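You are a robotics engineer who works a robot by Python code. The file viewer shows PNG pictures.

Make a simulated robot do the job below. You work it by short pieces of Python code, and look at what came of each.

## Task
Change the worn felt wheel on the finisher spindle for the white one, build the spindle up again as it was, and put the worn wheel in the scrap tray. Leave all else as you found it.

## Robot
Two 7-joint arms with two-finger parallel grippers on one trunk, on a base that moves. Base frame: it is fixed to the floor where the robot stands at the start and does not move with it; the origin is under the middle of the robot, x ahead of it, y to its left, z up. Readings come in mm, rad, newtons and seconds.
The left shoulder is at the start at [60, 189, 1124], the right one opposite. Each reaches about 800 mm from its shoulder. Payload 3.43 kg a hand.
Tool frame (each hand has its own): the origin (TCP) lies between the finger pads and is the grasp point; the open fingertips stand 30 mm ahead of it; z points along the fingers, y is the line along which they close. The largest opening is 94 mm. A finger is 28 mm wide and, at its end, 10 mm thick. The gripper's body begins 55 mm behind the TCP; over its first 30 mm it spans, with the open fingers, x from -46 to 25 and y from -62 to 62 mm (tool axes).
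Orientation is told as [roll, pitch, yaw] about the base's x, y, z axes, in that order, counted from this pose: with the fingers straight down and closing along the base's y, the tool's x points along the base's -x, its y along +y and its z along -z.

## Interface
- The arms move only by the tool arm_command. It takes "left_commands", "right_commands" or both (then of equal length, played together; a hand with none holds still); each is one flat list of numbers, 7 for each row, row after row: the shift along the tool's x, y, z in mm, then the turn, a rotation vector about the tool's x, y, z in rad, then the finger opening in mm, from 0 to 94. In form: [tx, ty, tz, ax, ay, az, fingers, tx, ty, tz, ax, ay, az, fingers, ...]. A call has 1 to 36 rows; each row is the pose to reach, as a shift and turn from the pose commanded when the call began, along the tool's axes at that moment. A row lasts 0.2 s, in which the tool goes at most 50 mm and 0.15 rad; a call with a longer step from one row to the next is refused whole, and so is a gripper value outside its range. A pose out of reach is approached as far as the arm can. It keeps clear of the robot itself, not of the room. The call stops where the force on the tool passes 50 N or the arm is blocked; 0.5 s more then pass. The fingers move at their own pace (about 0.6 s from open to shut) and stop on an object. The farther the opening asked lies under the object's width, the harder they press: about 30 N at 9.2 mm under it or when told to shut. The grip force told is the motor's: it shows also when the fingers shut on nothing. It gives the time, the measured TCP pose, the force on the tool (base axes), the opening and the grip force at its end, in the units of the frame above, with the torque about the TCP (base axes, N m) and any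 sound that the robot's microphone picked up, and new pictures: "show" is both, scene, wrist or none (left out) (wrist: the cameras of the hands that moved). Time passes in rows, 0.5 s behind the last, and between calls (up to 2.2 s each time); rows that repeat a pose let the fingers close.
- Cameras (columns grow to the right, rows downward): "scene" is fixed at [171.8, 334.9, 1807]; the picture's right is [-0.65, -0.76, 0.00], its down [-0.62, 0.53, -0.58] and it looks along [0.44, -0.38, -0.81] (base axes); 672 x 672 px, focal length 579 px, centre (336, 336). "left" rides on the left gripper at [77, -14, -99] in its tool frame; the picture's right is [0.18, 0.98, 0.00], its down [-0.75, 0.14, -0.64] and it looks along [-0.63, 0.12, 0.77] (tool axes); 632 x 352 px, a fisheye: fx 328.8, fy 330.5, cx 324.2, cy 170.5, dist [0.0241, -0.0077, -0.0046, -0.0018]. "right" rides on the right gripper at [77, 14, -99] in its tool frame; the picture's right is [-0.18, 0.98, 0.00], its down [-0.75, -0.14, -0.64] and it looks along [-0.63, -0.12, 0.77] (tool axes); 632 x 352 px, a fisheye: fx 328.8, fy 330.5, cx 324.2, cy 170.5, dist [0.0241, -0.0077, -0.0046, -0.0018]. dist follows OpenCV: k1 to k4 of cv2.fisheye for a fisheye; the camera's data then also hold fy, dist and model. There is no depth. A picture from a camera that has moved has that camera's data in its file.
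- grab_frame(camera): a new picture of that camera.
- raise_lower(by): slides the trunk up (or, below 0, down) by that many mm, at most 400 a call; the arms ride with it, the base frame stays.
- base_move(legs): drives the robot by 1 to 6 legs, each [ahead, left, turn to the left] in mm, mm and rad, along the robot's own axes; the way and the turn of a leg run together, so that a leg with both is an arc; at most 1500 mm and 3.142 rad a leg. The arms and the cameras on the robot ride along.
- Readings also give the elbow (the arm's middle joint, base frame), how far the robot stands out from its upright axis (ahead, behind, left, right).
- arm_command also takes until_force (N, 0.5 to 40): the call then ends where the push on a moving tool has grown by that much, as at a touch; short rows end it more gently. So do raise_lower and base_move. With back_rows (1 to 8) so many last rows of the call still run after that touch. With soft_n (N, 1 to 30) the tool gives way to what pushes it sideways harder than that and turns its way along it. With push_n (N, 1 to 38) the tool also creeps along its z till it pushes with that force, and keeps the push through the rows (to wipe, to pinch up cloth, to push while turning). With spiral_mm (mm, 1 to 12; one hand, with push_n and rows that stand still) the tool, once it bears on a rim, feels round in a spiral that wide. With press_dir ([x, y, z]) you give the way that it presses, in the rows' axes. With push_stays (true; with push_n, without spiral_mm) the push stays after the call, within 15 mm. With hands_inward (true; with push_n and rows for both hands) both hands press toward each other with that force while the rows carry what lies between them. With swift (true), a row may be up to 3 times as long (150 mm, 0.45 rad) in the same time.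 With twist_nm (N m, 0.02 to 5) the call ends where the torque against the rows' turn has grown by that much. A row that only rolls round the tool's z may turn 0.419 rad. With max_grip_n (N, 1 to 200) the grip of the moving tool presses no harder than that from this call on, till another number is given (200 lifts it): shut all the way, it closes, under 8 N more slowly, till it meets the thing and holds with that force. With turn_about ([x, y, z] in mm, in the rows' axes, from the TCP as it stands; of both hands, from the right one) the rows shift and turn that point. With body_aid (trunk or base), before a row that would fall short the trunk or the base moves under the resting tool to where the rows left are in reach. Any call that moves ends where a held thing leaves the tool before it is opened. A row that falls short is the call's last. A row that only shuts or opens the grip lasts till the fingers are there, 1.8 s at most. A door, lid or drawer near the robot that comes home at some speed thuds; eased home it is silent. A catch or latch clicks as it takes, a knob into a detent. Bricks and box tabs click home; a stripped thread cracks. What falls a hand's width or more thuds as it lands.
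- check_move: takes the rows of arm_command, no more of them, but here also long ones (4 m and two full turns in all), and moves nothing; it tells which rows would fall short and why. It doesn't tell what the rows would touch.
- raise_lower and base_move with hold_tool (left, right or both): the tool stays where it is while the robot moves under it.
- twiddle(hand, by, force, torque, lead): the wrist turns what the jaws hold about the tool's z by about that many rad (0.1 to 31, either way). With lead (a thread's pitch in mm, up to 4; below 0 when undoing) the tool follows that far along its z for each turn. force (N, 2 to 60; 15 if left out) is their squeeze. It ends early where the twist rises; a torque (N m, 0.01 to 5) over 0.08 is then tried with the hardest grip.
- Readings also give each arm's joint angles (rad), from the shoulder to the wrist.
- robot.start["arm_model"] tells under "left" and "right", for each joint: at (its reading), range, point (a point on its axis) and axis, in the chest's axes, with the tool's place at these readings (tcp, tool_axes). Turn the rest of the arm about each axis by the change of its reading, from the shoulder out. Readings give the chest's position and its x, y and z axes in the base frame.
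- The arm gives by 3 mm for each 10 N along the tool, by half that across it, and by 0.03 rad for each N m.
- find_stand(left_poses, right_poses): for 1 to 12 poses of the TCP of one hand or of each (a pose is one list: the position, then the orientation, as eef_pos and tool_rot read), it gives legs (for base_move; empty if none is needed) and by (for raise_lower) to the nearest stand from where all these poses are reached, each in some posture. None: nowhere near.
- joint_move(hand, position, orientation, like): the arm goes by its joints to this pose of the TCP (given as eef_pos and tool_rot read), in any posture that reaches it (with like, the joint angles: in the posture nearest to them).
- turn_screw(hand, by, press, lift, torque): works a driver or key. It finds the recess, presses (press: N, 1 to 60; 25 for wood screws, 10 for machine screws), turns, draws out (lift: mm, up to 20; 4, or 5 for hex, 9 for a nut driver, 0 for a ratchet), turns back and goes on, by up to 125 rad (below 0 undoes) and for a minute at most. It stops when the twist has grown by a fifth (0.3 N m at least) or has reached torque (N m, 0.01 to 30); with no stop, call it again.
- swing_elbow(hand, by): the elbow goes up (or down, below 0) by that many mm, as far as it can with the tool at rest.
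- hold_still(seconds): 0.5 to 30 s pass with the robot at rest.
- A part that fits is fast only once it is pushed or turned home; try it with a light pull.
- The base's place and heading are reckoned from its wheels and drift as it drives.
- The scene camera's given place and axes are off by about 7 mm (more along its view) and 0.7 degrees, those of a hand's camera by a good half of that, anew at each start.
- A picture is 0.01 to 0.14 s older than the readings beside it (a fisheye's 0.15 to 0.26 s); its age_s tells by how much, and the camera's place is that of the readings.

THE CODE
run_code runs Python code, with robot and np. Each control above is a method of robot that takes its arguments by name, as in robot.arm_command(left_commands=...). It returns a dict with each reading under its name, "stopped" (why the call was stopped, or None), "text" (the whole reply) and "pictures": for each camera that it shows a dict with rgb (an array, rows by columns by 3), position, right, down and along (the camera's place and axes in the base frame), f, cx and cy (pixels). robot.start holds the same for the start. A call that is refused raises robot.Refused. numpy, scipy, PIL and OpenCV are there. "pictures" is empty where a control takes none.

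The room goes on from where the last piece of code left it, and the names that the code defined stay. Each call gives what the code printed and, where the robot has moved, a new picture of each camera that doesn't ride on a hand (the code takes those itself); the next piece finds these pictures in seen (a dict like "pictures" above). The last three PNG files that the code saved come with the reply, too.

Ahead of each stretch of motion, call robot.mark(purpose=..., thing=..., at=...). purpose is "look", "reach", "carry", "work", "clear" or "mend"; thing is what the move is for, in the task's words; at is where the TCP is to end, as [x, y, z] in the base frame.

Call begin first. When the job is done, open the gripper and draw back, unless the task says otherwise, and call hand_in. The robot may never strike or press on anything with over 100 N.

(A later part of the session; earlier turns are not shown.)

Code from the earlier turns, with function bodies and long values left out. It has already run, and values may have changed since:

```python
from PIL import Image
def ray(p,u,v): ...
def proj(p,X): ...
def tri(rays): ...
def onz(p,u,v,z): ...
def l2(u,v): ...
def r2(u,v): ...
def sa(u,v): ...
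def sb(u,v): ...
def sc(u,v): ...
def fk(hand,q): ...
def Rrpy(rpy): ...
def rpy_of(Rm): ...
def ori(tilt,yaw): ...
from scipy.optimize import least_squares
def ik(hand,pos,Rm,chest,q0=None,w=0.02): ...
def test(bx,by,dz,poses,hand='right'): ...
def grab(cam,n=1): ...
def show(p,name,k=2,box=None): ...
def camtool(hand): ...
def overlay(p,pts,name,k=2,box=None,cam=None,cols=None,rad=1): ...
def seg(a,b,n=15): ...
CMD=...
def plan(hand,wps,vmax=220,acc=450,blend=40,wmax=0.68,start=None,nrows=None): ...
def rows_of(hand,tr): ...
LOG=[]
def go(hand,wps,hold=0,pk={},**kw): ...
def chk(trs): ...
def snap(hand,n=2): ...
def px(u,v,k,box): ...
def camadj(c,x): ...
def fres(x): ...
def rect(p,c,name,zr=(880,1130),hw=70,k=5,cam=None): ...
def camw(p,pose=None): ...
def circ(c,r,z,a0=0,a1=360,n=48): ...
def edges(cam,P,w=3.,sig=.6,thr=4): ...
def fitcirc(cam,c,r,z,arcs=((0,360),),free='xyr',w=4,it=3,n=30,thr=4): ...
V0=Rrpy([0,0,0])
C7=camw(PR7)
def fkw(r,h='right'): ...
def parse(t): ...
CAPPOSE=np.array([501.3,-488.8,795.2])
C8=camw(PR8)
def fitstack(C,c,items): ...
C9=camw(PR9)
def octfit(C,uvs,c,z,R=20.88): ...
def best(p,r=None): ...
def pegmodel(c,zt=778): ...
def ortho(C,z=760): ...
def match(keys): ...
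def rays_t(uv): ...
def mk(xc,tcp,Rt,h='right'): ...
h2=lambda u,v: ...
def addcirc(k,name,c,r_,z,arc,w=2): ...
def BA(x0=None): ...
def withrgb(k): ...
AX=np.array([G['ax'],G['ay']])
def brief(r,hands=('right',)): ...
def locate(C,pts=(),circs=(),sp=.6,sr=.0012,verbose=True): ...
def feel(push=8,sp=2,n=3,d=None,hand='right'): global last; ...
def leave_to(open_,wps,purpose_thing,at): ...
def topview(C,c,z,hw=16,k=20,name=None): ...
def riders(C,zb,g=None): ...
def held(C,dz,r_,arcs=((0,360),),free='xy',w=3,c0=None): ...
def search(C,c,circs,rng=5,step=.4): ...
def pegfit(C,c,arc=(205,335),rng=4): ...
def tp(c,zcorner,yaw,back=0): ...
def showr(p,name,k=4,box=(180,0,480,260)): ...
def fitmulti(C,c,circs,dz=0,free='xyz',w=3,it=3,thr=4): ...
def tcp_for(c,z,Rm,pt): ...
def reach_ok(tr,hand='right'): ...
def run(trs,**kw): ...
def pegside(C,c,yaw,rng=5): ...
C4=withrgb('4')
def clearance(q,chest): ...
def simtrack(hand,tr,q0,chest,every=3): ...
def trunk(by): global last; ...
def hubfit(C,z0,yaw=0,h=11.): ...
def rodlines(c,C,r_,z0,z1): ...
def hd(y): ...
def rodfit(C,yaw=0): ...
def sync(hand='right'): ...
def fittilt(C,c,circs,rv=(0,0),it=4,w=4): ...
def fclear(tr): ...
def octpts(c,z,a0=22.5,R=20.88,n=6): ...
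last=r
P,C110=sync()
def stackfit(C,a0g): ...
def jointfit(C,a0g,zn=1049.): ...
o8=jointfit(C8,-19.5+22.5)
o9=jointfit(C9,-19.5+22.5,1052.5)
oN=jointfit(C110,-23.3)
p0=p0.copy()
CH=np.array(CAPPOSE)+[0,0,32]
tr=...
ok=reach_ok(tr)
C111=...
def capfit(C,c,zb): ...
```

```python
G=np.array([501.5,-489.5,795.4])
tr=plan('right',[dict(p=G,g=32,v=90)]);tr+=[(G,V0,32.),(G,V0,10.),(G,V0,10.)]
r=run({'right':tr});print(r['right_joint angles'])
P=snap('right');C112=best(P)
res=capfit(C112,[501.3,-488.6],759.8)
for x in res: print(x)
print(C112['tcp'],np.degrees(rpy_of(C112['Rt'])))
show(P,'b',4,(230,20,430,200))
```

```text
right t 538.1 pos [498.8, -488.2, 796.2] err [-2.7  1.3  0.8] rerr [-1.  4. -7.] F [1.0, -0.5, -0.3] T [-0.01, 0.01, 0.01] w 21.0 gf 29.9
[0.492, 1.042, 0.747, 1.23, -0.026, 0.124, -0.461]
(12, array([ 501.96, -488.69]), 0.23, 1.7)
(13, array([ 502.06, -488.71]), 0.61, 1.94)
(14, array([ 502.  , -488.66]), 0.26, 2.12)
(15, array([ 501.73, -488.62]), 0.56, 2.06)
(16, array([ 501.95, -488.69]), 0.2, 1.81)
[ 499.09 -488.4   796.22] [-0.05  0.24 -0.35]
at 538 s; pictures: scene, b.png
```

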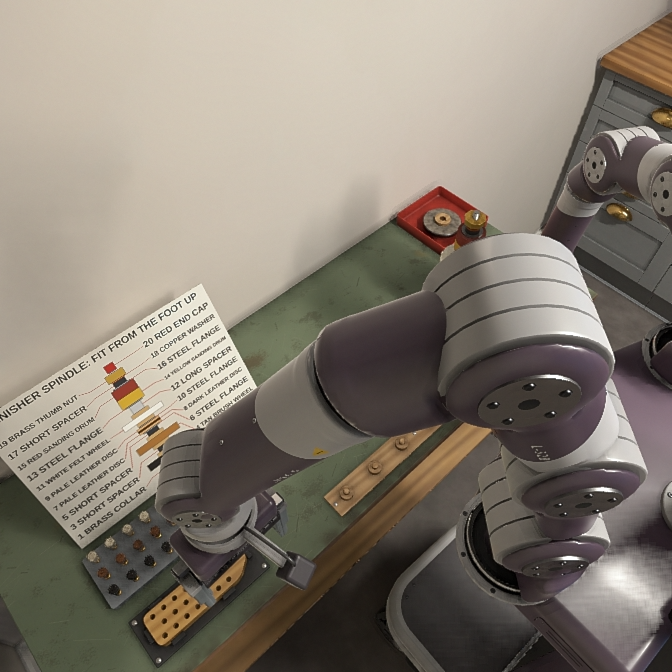

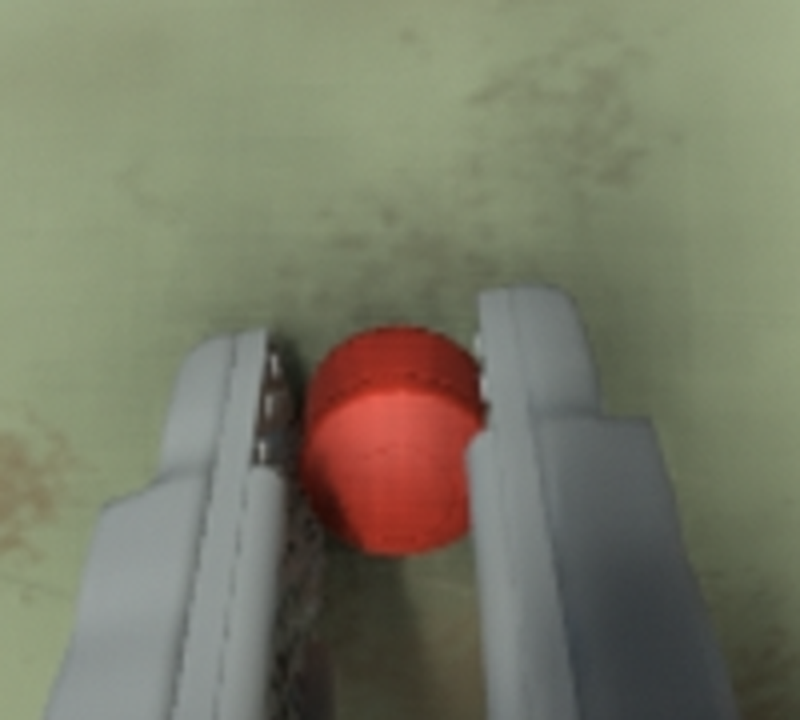

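```python
p0,Rn,_=CMD['right']
CAP_B=C112['Rt'].T@(np.array([501.9,-488.67,759.8])-C112['tcp']);print(V0@CAP_B)
H=tcp_for([634.6,-408.8],1070,V0,CAP_B)
tr=plan('right',[dict(p=p0+[0,0,50],v=140,b=25),dict(p=[545,-462,1097],b=90),dict(p=H+[-7,-4,14],b=12,v=160),dict(p=H,v=60)])
ok=reach_ok(tr);print(len(tr),ok,H)
for p,Rm,g in tr: print(np.round(p),end=' ')
if ok[0]:
    robot.mark(purpose='carry',thing='red end cap',at=[float(x) for x in tcp_for(AX,1053,V0,CAP_B)])
    r=run({'right':tr});print(r['right_joint angles'])
    P=snap('right');C113=best(P)
    b=C113['tcp']+C113['Rt']@CAP_B
    print(b,C113['tcp'],np.degrees(rpy_of(C113['Rt'])))
    for x in capfit(C113,b,b[2]): print(x)
    def nutxy(C,a0g,zn=1049.4):
        x=np.array([*AX,a0g])
        a=np.degrees(rpy_of(C['Rt'])[2])+180
        def sets(x):
            Pp=octpts(x[:2],zn,x[2],20.7,10).reshape(8,10,3)[:,2:8]
            keep=[k for k in range(8) if abs(((a0g+22.5+45*k-a+180)%360)-180)<72]
            return [Pp[k] for k in keep]
        for i in range(4):
            E=[edges(C,Pp,w=max(1.5,4/(i+1)),thr=3) for Pp in sets(x)]
            def f(v):
                o_=[]
                for Pp,e in zip(sets(v),E):
                    uv=proj(C,Pp);o_+=[(uv[j]-q)@nn for j,q,nn in e]
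                return np.array(o_)
            s=least_squares(f,x,loss='soft_l1',f_scale=.3);x=s.x
        return x,round(float(np.sqrt(np.mean(s.fun**2))),2),np.vstack(sets(x))
    o=nutxy(C113,-23.2);print(o[:2],nutxy(C4,2.4)[:2])
    cs4=[(27.8,1014,(100,260)),(27.8,989.2,(135,225)),(21,1016.5,(130,230))]
    print(search(C113,AX,cs4,4),search(C4,AX,cs4,4))
    overlay(C113,[o[2],circ(b,10.9,b[2],120,240,16)]+rodlines(o[0][:2],C113,5.75,1050,1063),'a',4,(230,0,430,200))
```

```text
[  2.97  -0.22 -36.41]
14 (True, 'every row is in reach') [ 631.63 -408.58 1106.41]
[ 502. -490.  803.] [ 502. -489.  827.] [ 503. -488.  854.] [ 509. -484.  891.] [ 516. -480.  932.] [ 524. -476.  973.] [ 531. -471. 1014.] [ 541. -465. 1054.] [ 555. -456. 1084.] [ 574. -444. 1104.] [ 598. -429. 1113.] [ 619. -416. 1118.] [ 628. -411. 1113.] [ 632. -409. 1106.] right t 541.4 pos [631.3, -408.5, 1106.5] err [-0.33  0.08  0.09] rerr [-1.  3. -6.] F [-0.6, 0.4, 0.9] T [-0.01, 0.0, -0.02] w 21.0 gf 29.8
[0.195, 0.499, 0.415, 1.374, -0.003, 0.857, -0.187]
[ 634.08 -408.47 1070.19] [ 631.24 -408.16 1106.61] [-0.11  0.2  -0.34]
(12, array([ 635.76, -408.82]), 0.42, 1.81)
(13, array([ 634.65, -408.67]), 0.59, 2.12)
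(14, array([ 634.28, -408.48]), 0.2, 2.16)
(15, array([ 633.84, -408.06]), 0.66, 1.91)
(16, array([ 632.66, -408.23]), 0.42, 1.62)
(array([ 634.38, -408.75,  -23.49]), 0.1) (array([ 634.11, -408.23,    1.38]), 0.31)
(array([ 635.15, -408.68]), 1.9) (array([ 633.6 , -408.08]), 2.08)
at 541 s; pictures: scene, a.png
```

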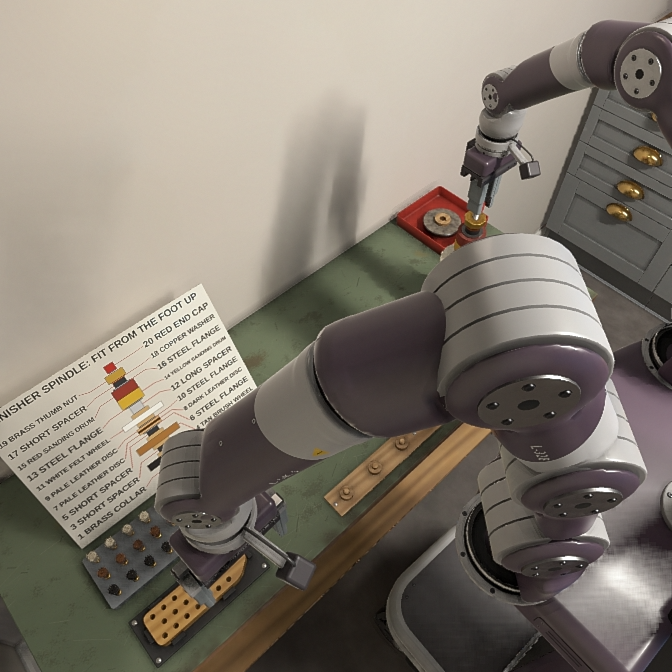

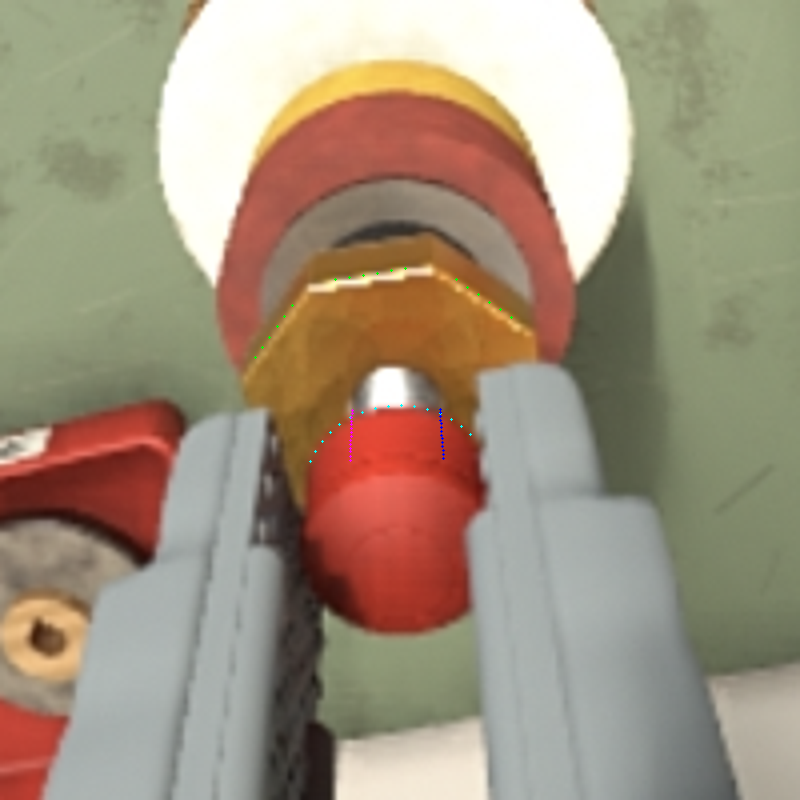

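```python
p0=CMD['right'][0].copy();q=p0+[-0.4,-0.15,0]
r=go('right',[dict(p=[q[0],q[1],1051+36.4],v=16)],until_force=4)
P=snap('right');C114=best(P);print(C114['tcp'],C114['tcp']+C114['Rt']@CAP_B)
print(nutxy(C114,-23.2)[:2])
show(P,'a',4,(230,0,430,200))
```

```text
right t 543.1 pos [631.6, -409.0, 1088.3] err [ 0.37 -0.27  0.9 ] rerr [-3.  3. -5.] F [0.3, 0.4, 2.0] T [-0.01, 0.01, -0.03] w 21.0 gf 29.5
[ 631.25 -408.69 1088.49] [ 634.12 -409.05 1052.07]
(array([ 634.09, -409.53,  -21.48]), 0.45)
at 543 s; pictures: scene, a.png
```

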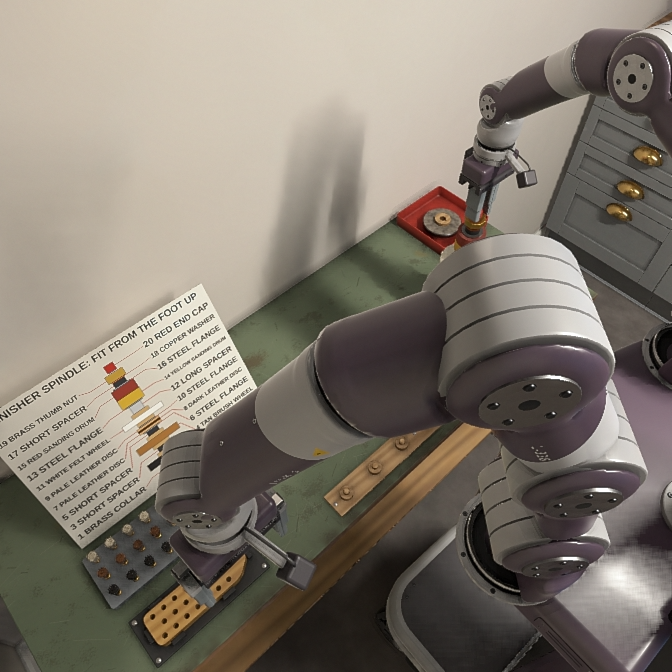

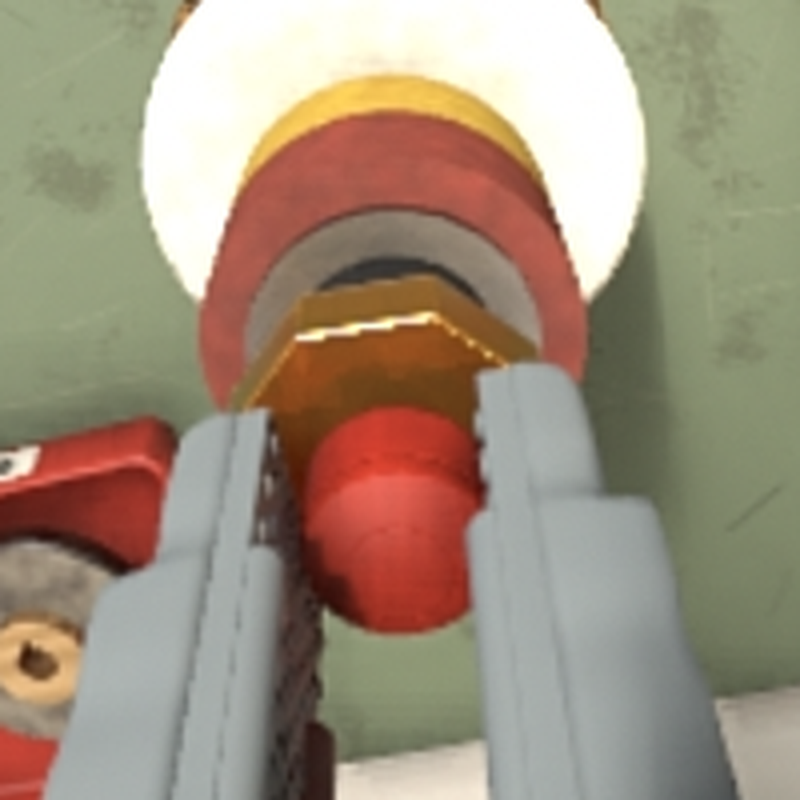

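```python
p0=CMD['right'][0].copy()
robot.mark(purpose='work',thing='red end cap',at=[float(p0[0]),float(p0[1]),1087.5])
r=go('right',[dict(p=p0+[0,0,-10],v=9)],until_force=22)
print([l for l in r['text'].split('\n') if 'heard' in l or 'mean force' in l],CMD['right'][0])
P=snap('right');C115=best(P);print(C115['tcp'],C115['tcp']+C115['Rt']@CAP_B)
show(P,'a',4,(230,0,430,200))
```

```text
right t 544.7 pos [630.6, -410.0, 1086.5] err [-0.63 -1.27  9.1 ] rerr [-7. -7. -6.] F [0.6, -4.5, 23.2] T [-0.06, 0.01, -0.04] w 21.0 gf 30.0
  > heard: snap
['heard: snap'] [ 631.23 -408.73 1077.4 ]
[ 630.08 -409.2  1086.89] [ 633.31 -409.69 1050.5 ]
at 545 s; pictures: scene, a.png
```

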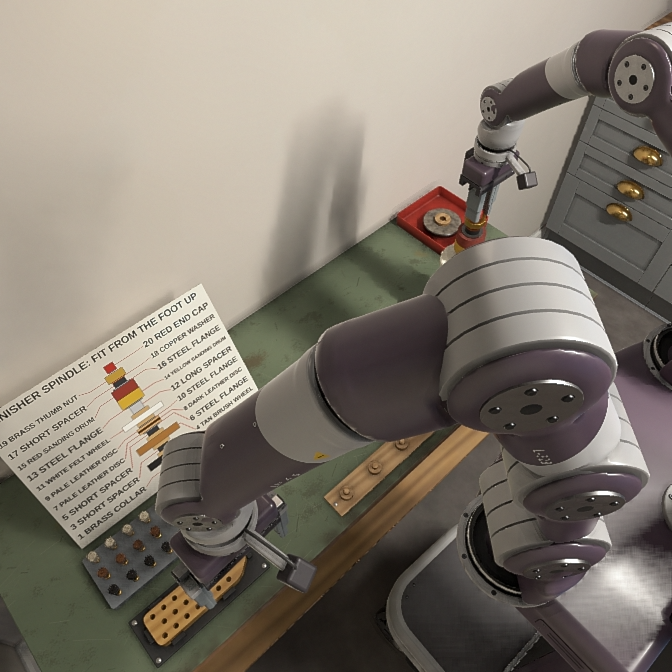

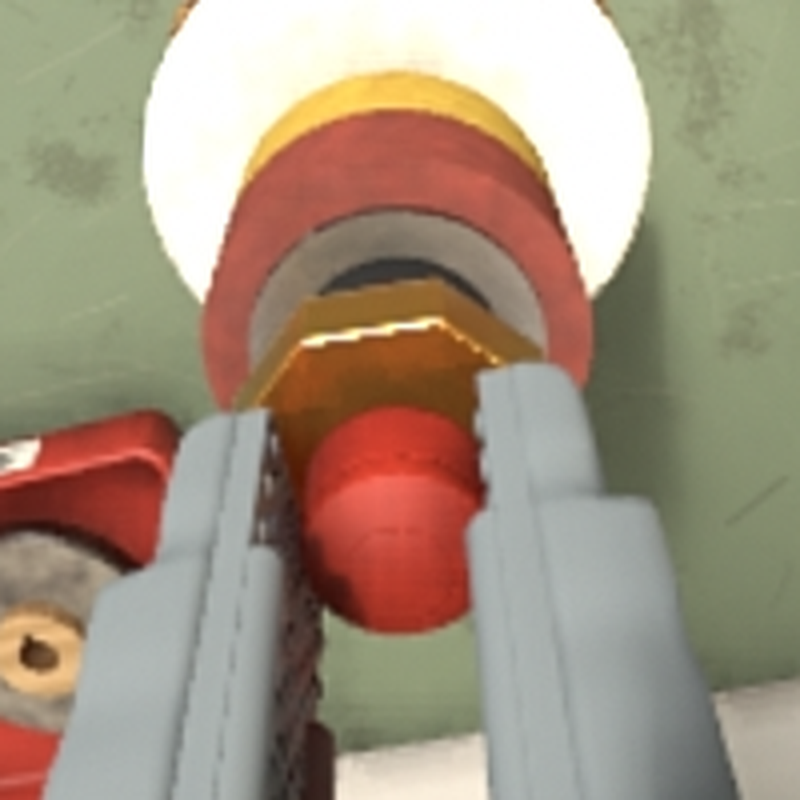

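```python
p0=CMD['right'][0].copy()
robot.mark(purpose='work',thing='red end cap',at=[float(p0[0]),float(p0[1]),1087.])
r=go('right',[dict(p=[p0[0],p0[1],1088.2],v=18)],hold=2)
print([l for l in r['text'].split('\n') if 'heard' in l or 'right_mean force' in l],CMD['right'][0])
P=snap('right');C116=best(P);print(C116['tcp'],C116['tcp']+C116['Rt']@CAP_B)
show(P,'a',4,(230,0,430,200))
```

```text
right t 546.0 pos [630.8, -410.1, 1086.6] err [-0.43 -1.37 -1.6 ] rerr [-7.  3. -7.] F [-2.1, -2.2, 0.2] T [-0.11, 0.0, -0.04] w 21.0 gf 30.3
['right_mean force: [-1.41, -1.68, 0.03]'] [ 631.23 -408.73 1088.2 ]
[ 630.8  -409.48 1087.21] [ 633.68 -409.97 1050.79]
at 546 s; pictures: scene, a.png
```

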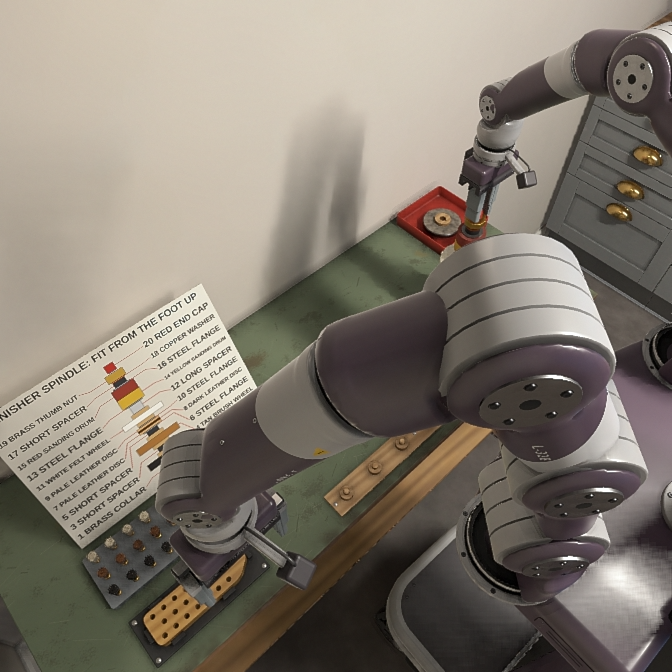

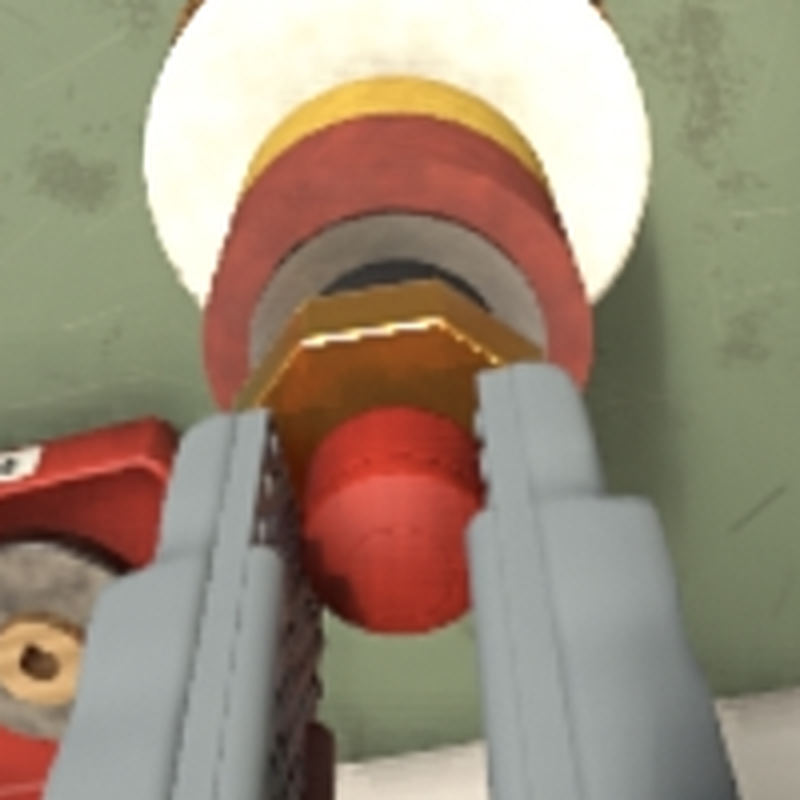

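```python
p0=CMD['right'][0].copy()
r=go('right',[dict(p=p0+[0,0,1.7],v=8)],hold=2)
print([l for l in r['text'].split('\n') if 'heard' in l or 'right_mean force' in l],CMD['right'][0])
P=snap('right');C117=best(P);print(C117['tcp'],C117['tcp']+C117['Rt']@CAP_B)
show(P,'a',4,(230,0,430,200))
```

```text
right t 546.9 pos [630.8, -410.1, 1086.6] err [-0.43 -1.37 -3.3 ] rerr [-7.  1. -7.] F [3.3, -1.9, -2.9] T [-0.11, -0.03, -0.04] w 21.0 gf 29.9
['right_mean force: [2.66, -2.54, -3.36]'] [ 631.23 -408.73 1089.9 ]
[ 630.77 -409.51 1087.21] [ 633.71 -409.99 1050.79]
at 547 s; pictures: scene, a.png
```

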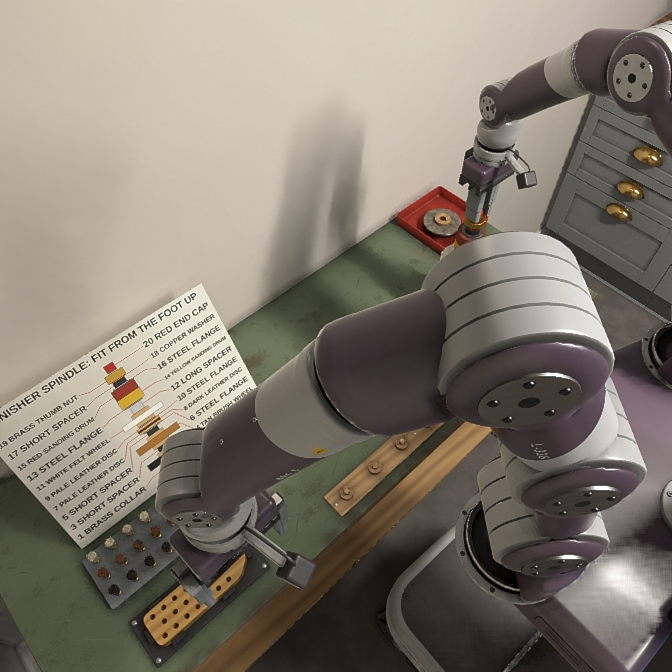

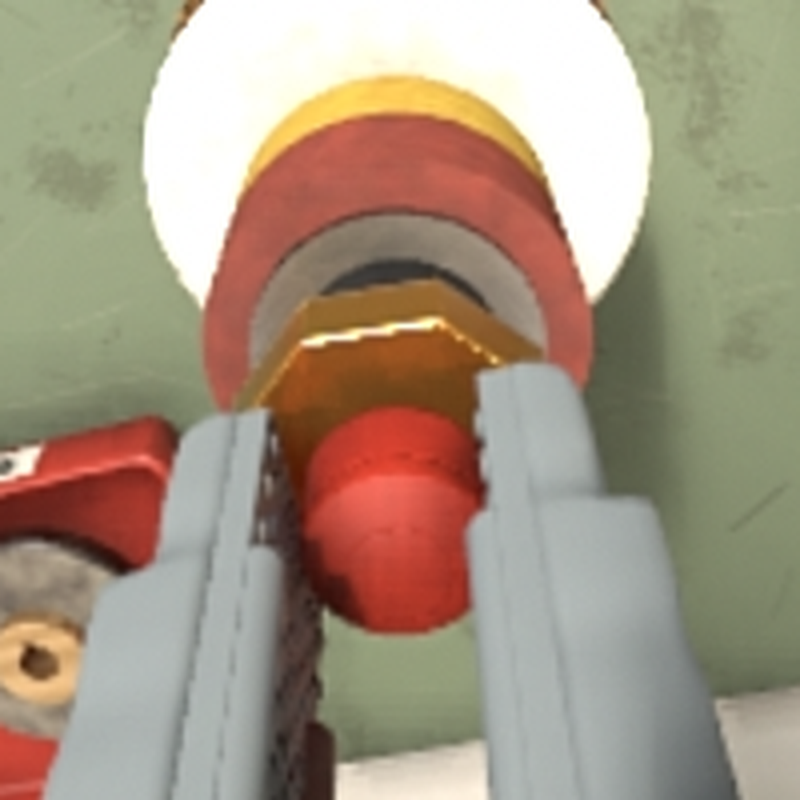

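```python
p0,Rn,_=CMD['right'];p0=p0.copy()
E=np.array([505.,-405,1135]);RE=ori(24,0)
tr=plan('right',[dict(p=p0+[-4,0,48],g=70,v=140,b=22),dict(p=E,R=RE,g=94)],start=(p0,Rn,46.))
ok=reach_ok(tr);print(len(tr),ok)
simtrack('right',tr,last['right_joint angles'],np.array(last['chest position']),2)
if ok[0]:
    robot.mark(purpose='clear',thing='red end cap',at=[float(x) for x in E])
    r=run({'right':[(p0,Rn,46.)]+tr});print(r['right_joint angles'])
    P=snap('right');C118=best(P);show(P,'a',2);show(P,'b',5,(240,0,410,230))
    Sf=grab('scene',2);show(Sf,'c',6,(385,170,515,290))
```

```text
7 (True, 'every row is in reach')
0 [ 630. -409. 1099.] [ 0.2   0.51  0.43  1.38  0.    0.83 -0.2 ] 0.0 {'fore': 240, 'wrist': 90, 'cam': 168, 'tip': 6}
2 [ 604. -408. 1137.] [ 0.21  0.32  0.45  1.53  0.02  0.78 -0.23] 0.0 {'fore': 281, 'wrist': 133, 'cam': 214, 'tip': 52}
4 [ 539. -406. 1136.] [ 0.29 -0.08  0.67  1.9   0.27  0.35 -0.54] 0.0 {'fore': 311, 'wrist': 168, 'cam': 256, 'tip': 96}
6 [ 505. -405. 1135.] [ 0.35 -0.28  0.82  2.01  0.62  0.24 -0.93] 0.0 {'fore': 334, 'wrist': 194, 'cam': 284, 'tip': 125}
right t 550.0 pos [504.5, -404.1, 1136.0] err [-0.5  0.9  1. ] rerr [-3. -1. -7.] F [1.0, 0.6, -0.9] T [-0.02, 0.05, -0.01] w 91.9 gf 0.1
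[0.342, -0.23, 0.719, 2.073, 0.634, 0.222, -0.93]
at 550 s; pictures: scene, a.png, b.png, c.png
```

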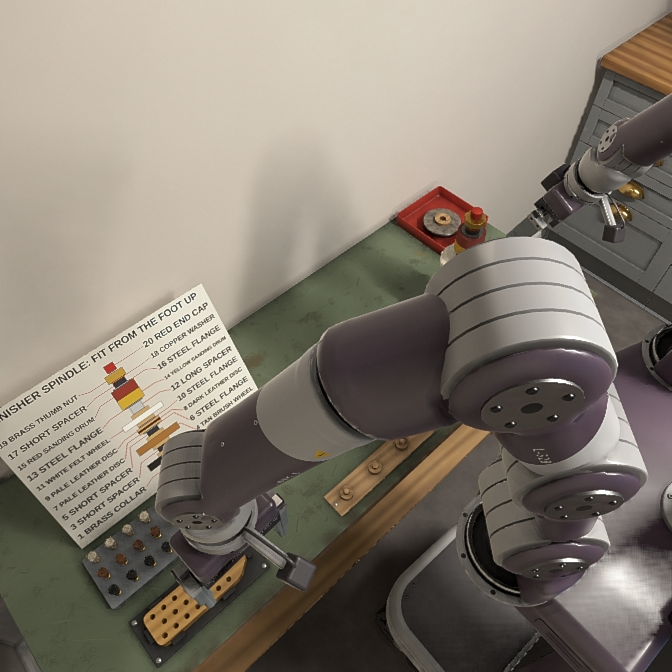

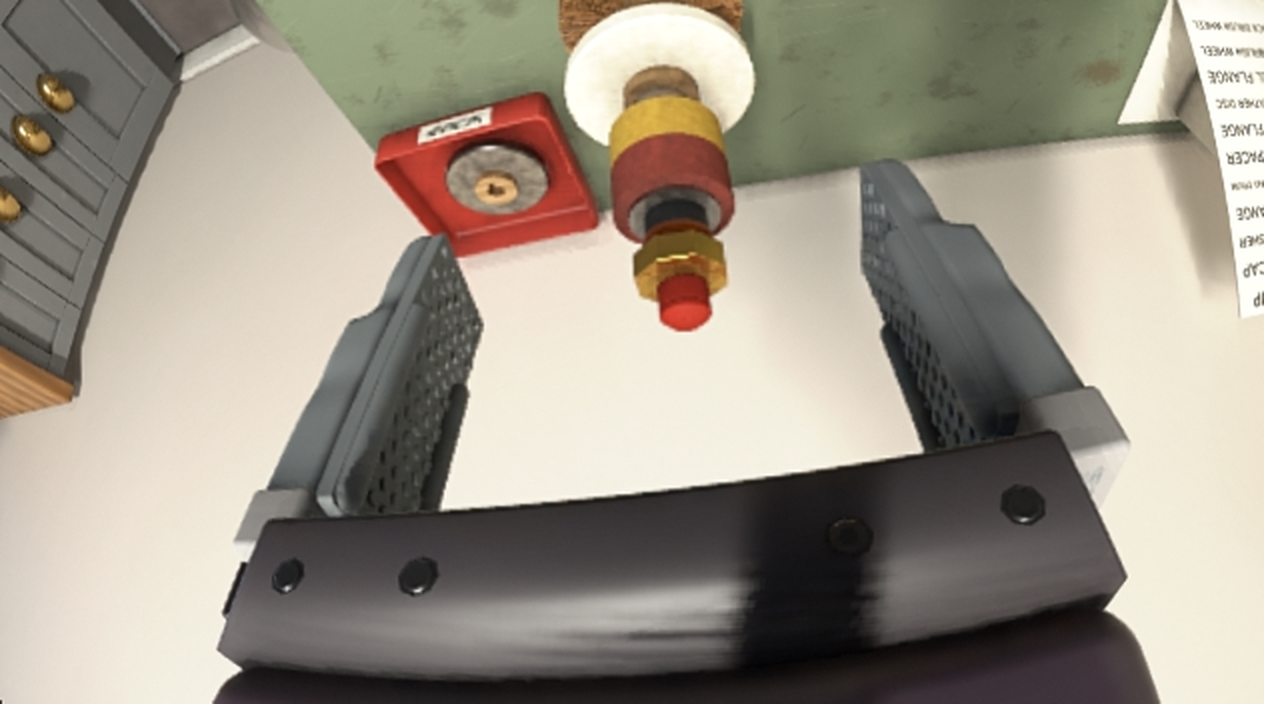

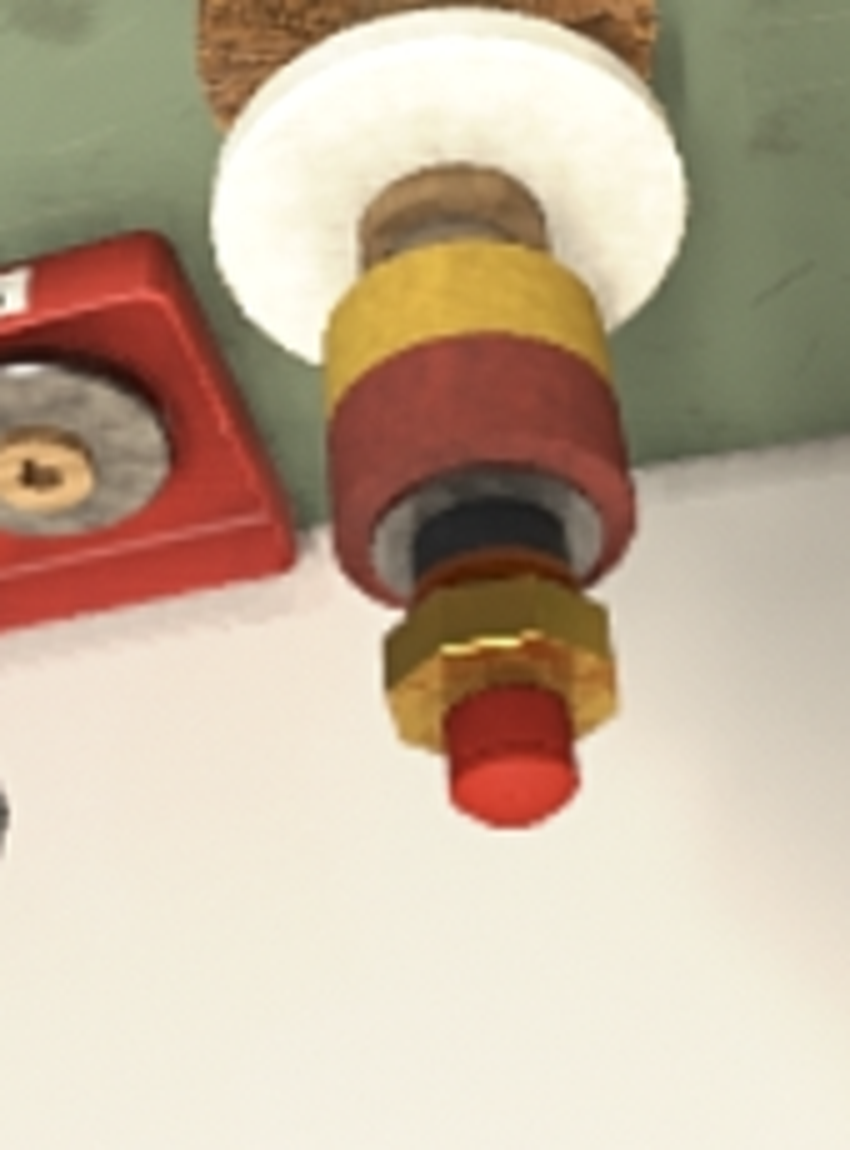

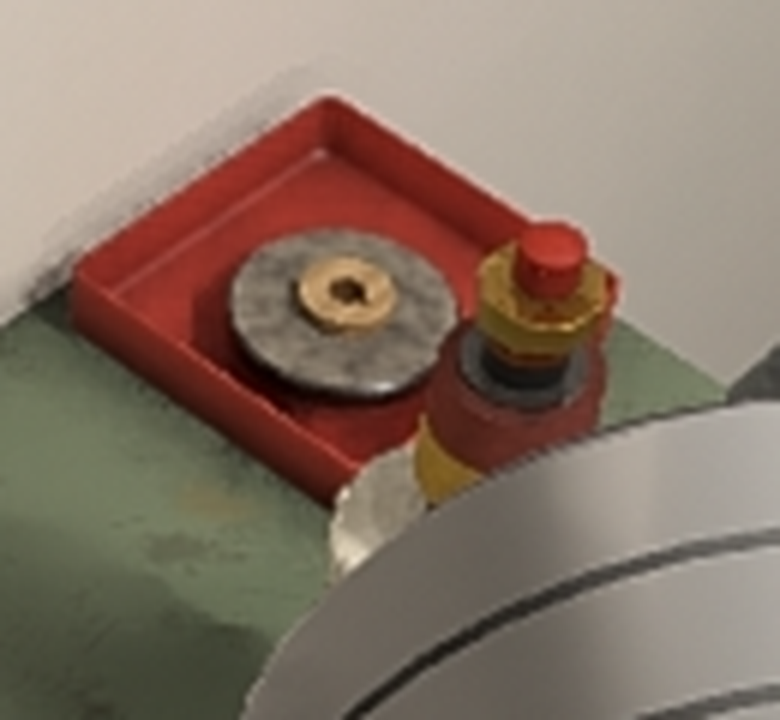

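```python
S0=robot.start['pictures']['scene']
bx=(385,170,515,290)
A=Image.fromarray(S0['rgb']).crop(bx).resize((780,720),Image.LANCZOS);B=Image.fromarray(Sf['rgb']).crop(bx).resize((780,720),Image.LANCZOS)
W=Image.new('RGB',(1560,720));W.paste(A,(0,0));W.paste(B,(780,0));W.save('a.png')
W=Image.new('RGB',(1344,672));W.paste(Image.fromarray(S0['rgb']),(0,0));W.paste(Image.fromarray(Sf['rgb']),(672,0));W.save('b.png')
show(grab('left',1),'c',2)
print([l for t in LOG for l in t.split('\n') if 'heard' in l])
```

```text
['heard: pop', 'heard: snap']
at 550 s; pictures: a.png, b.png, c.png
```

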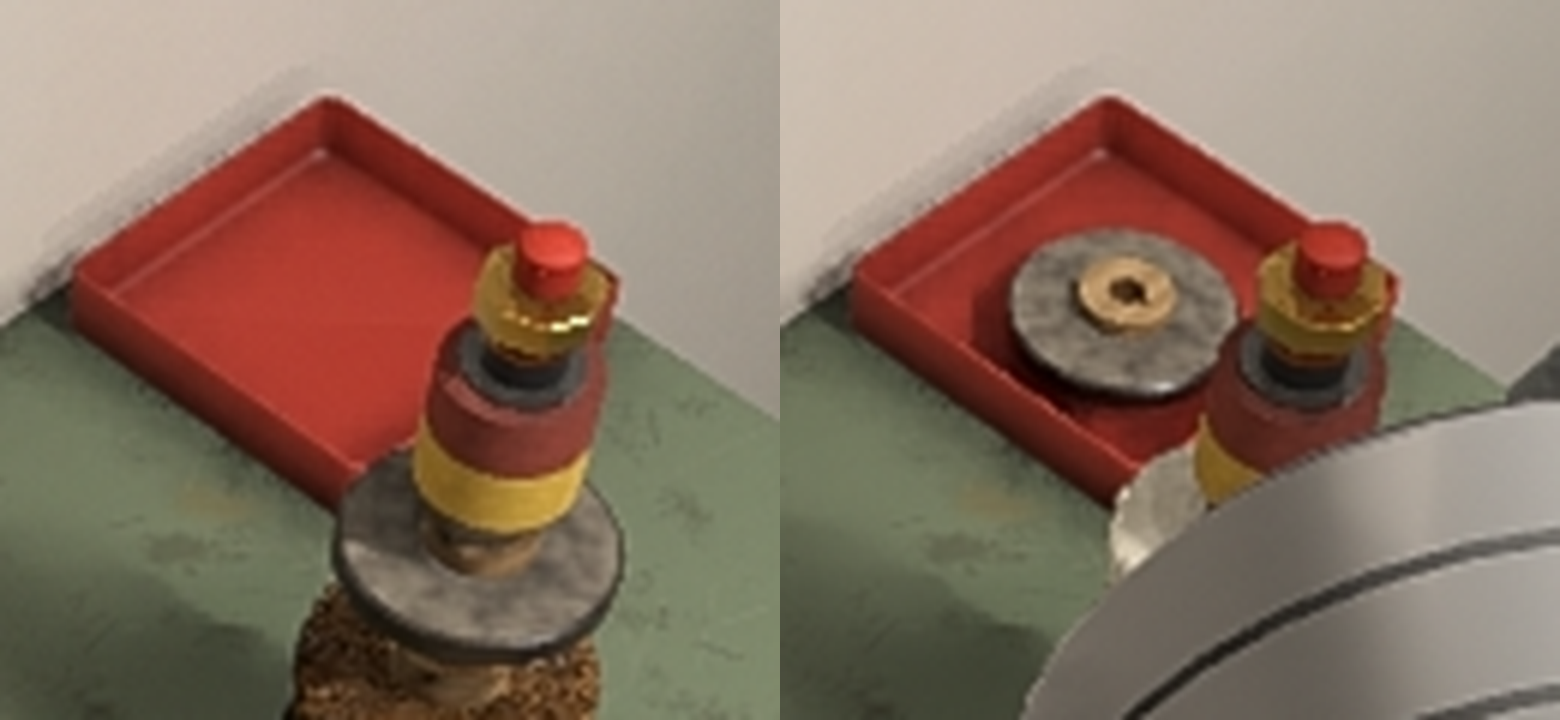

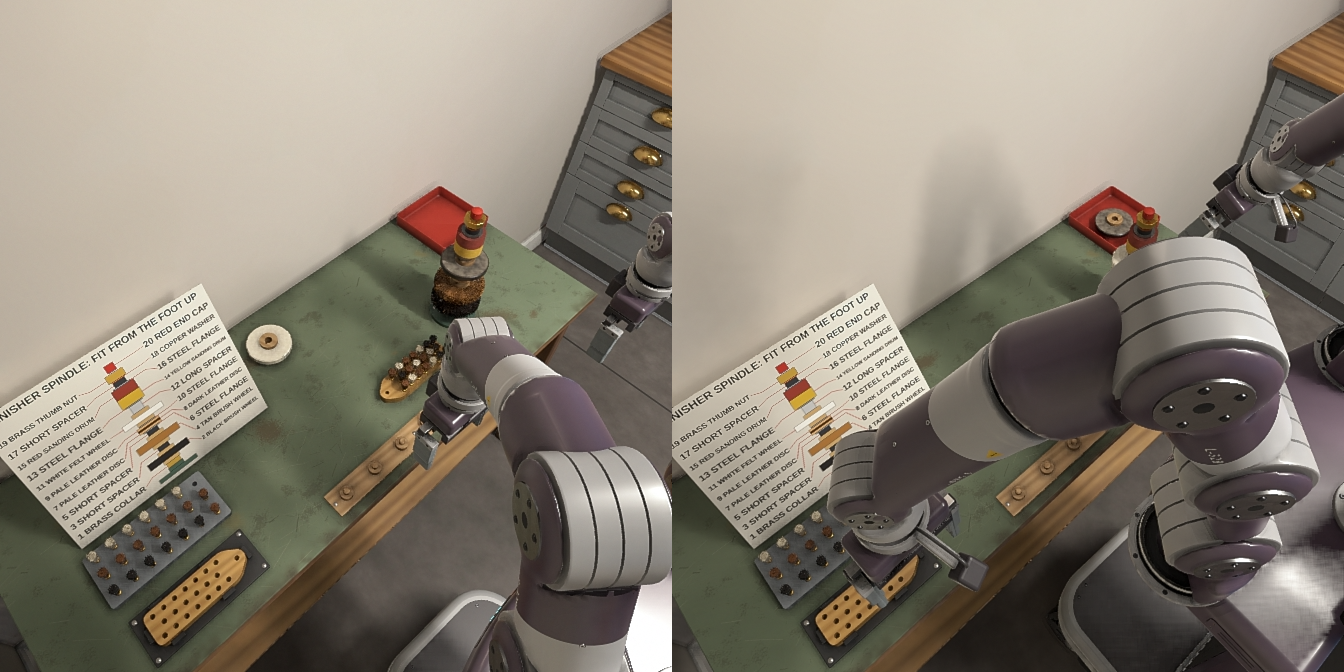

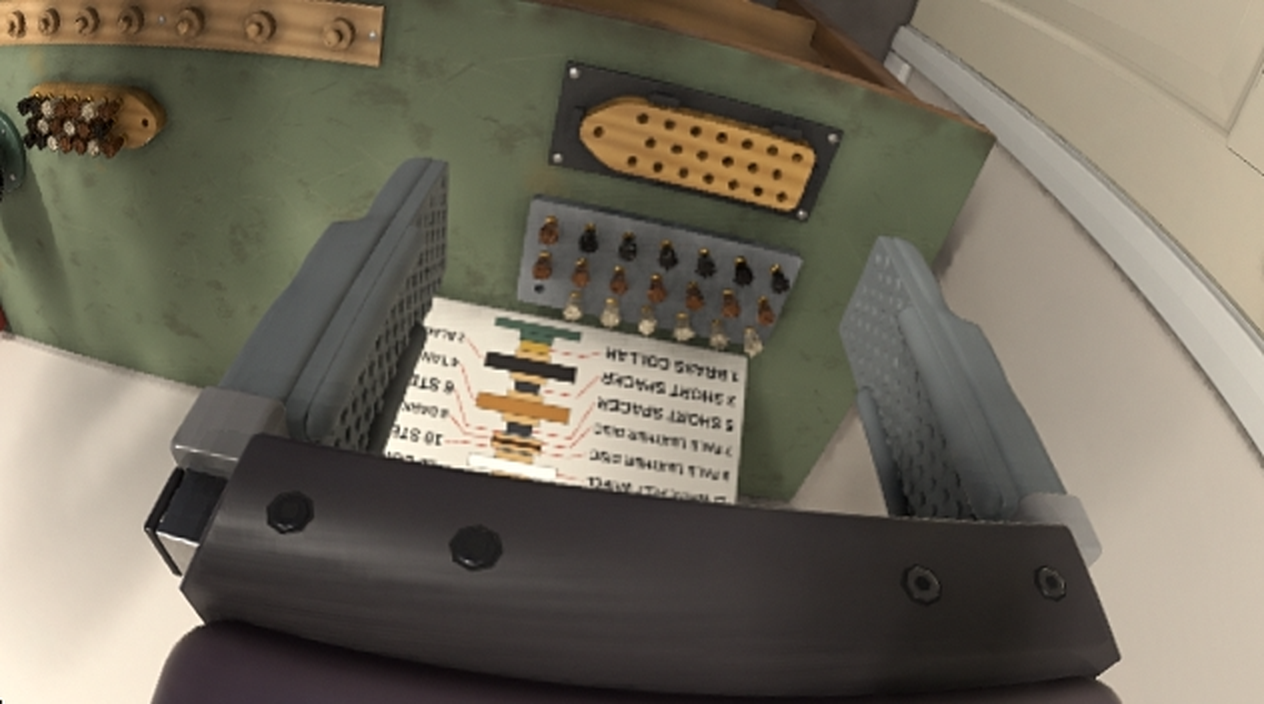

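Request:
hand_in()

```text
Handed in.
```

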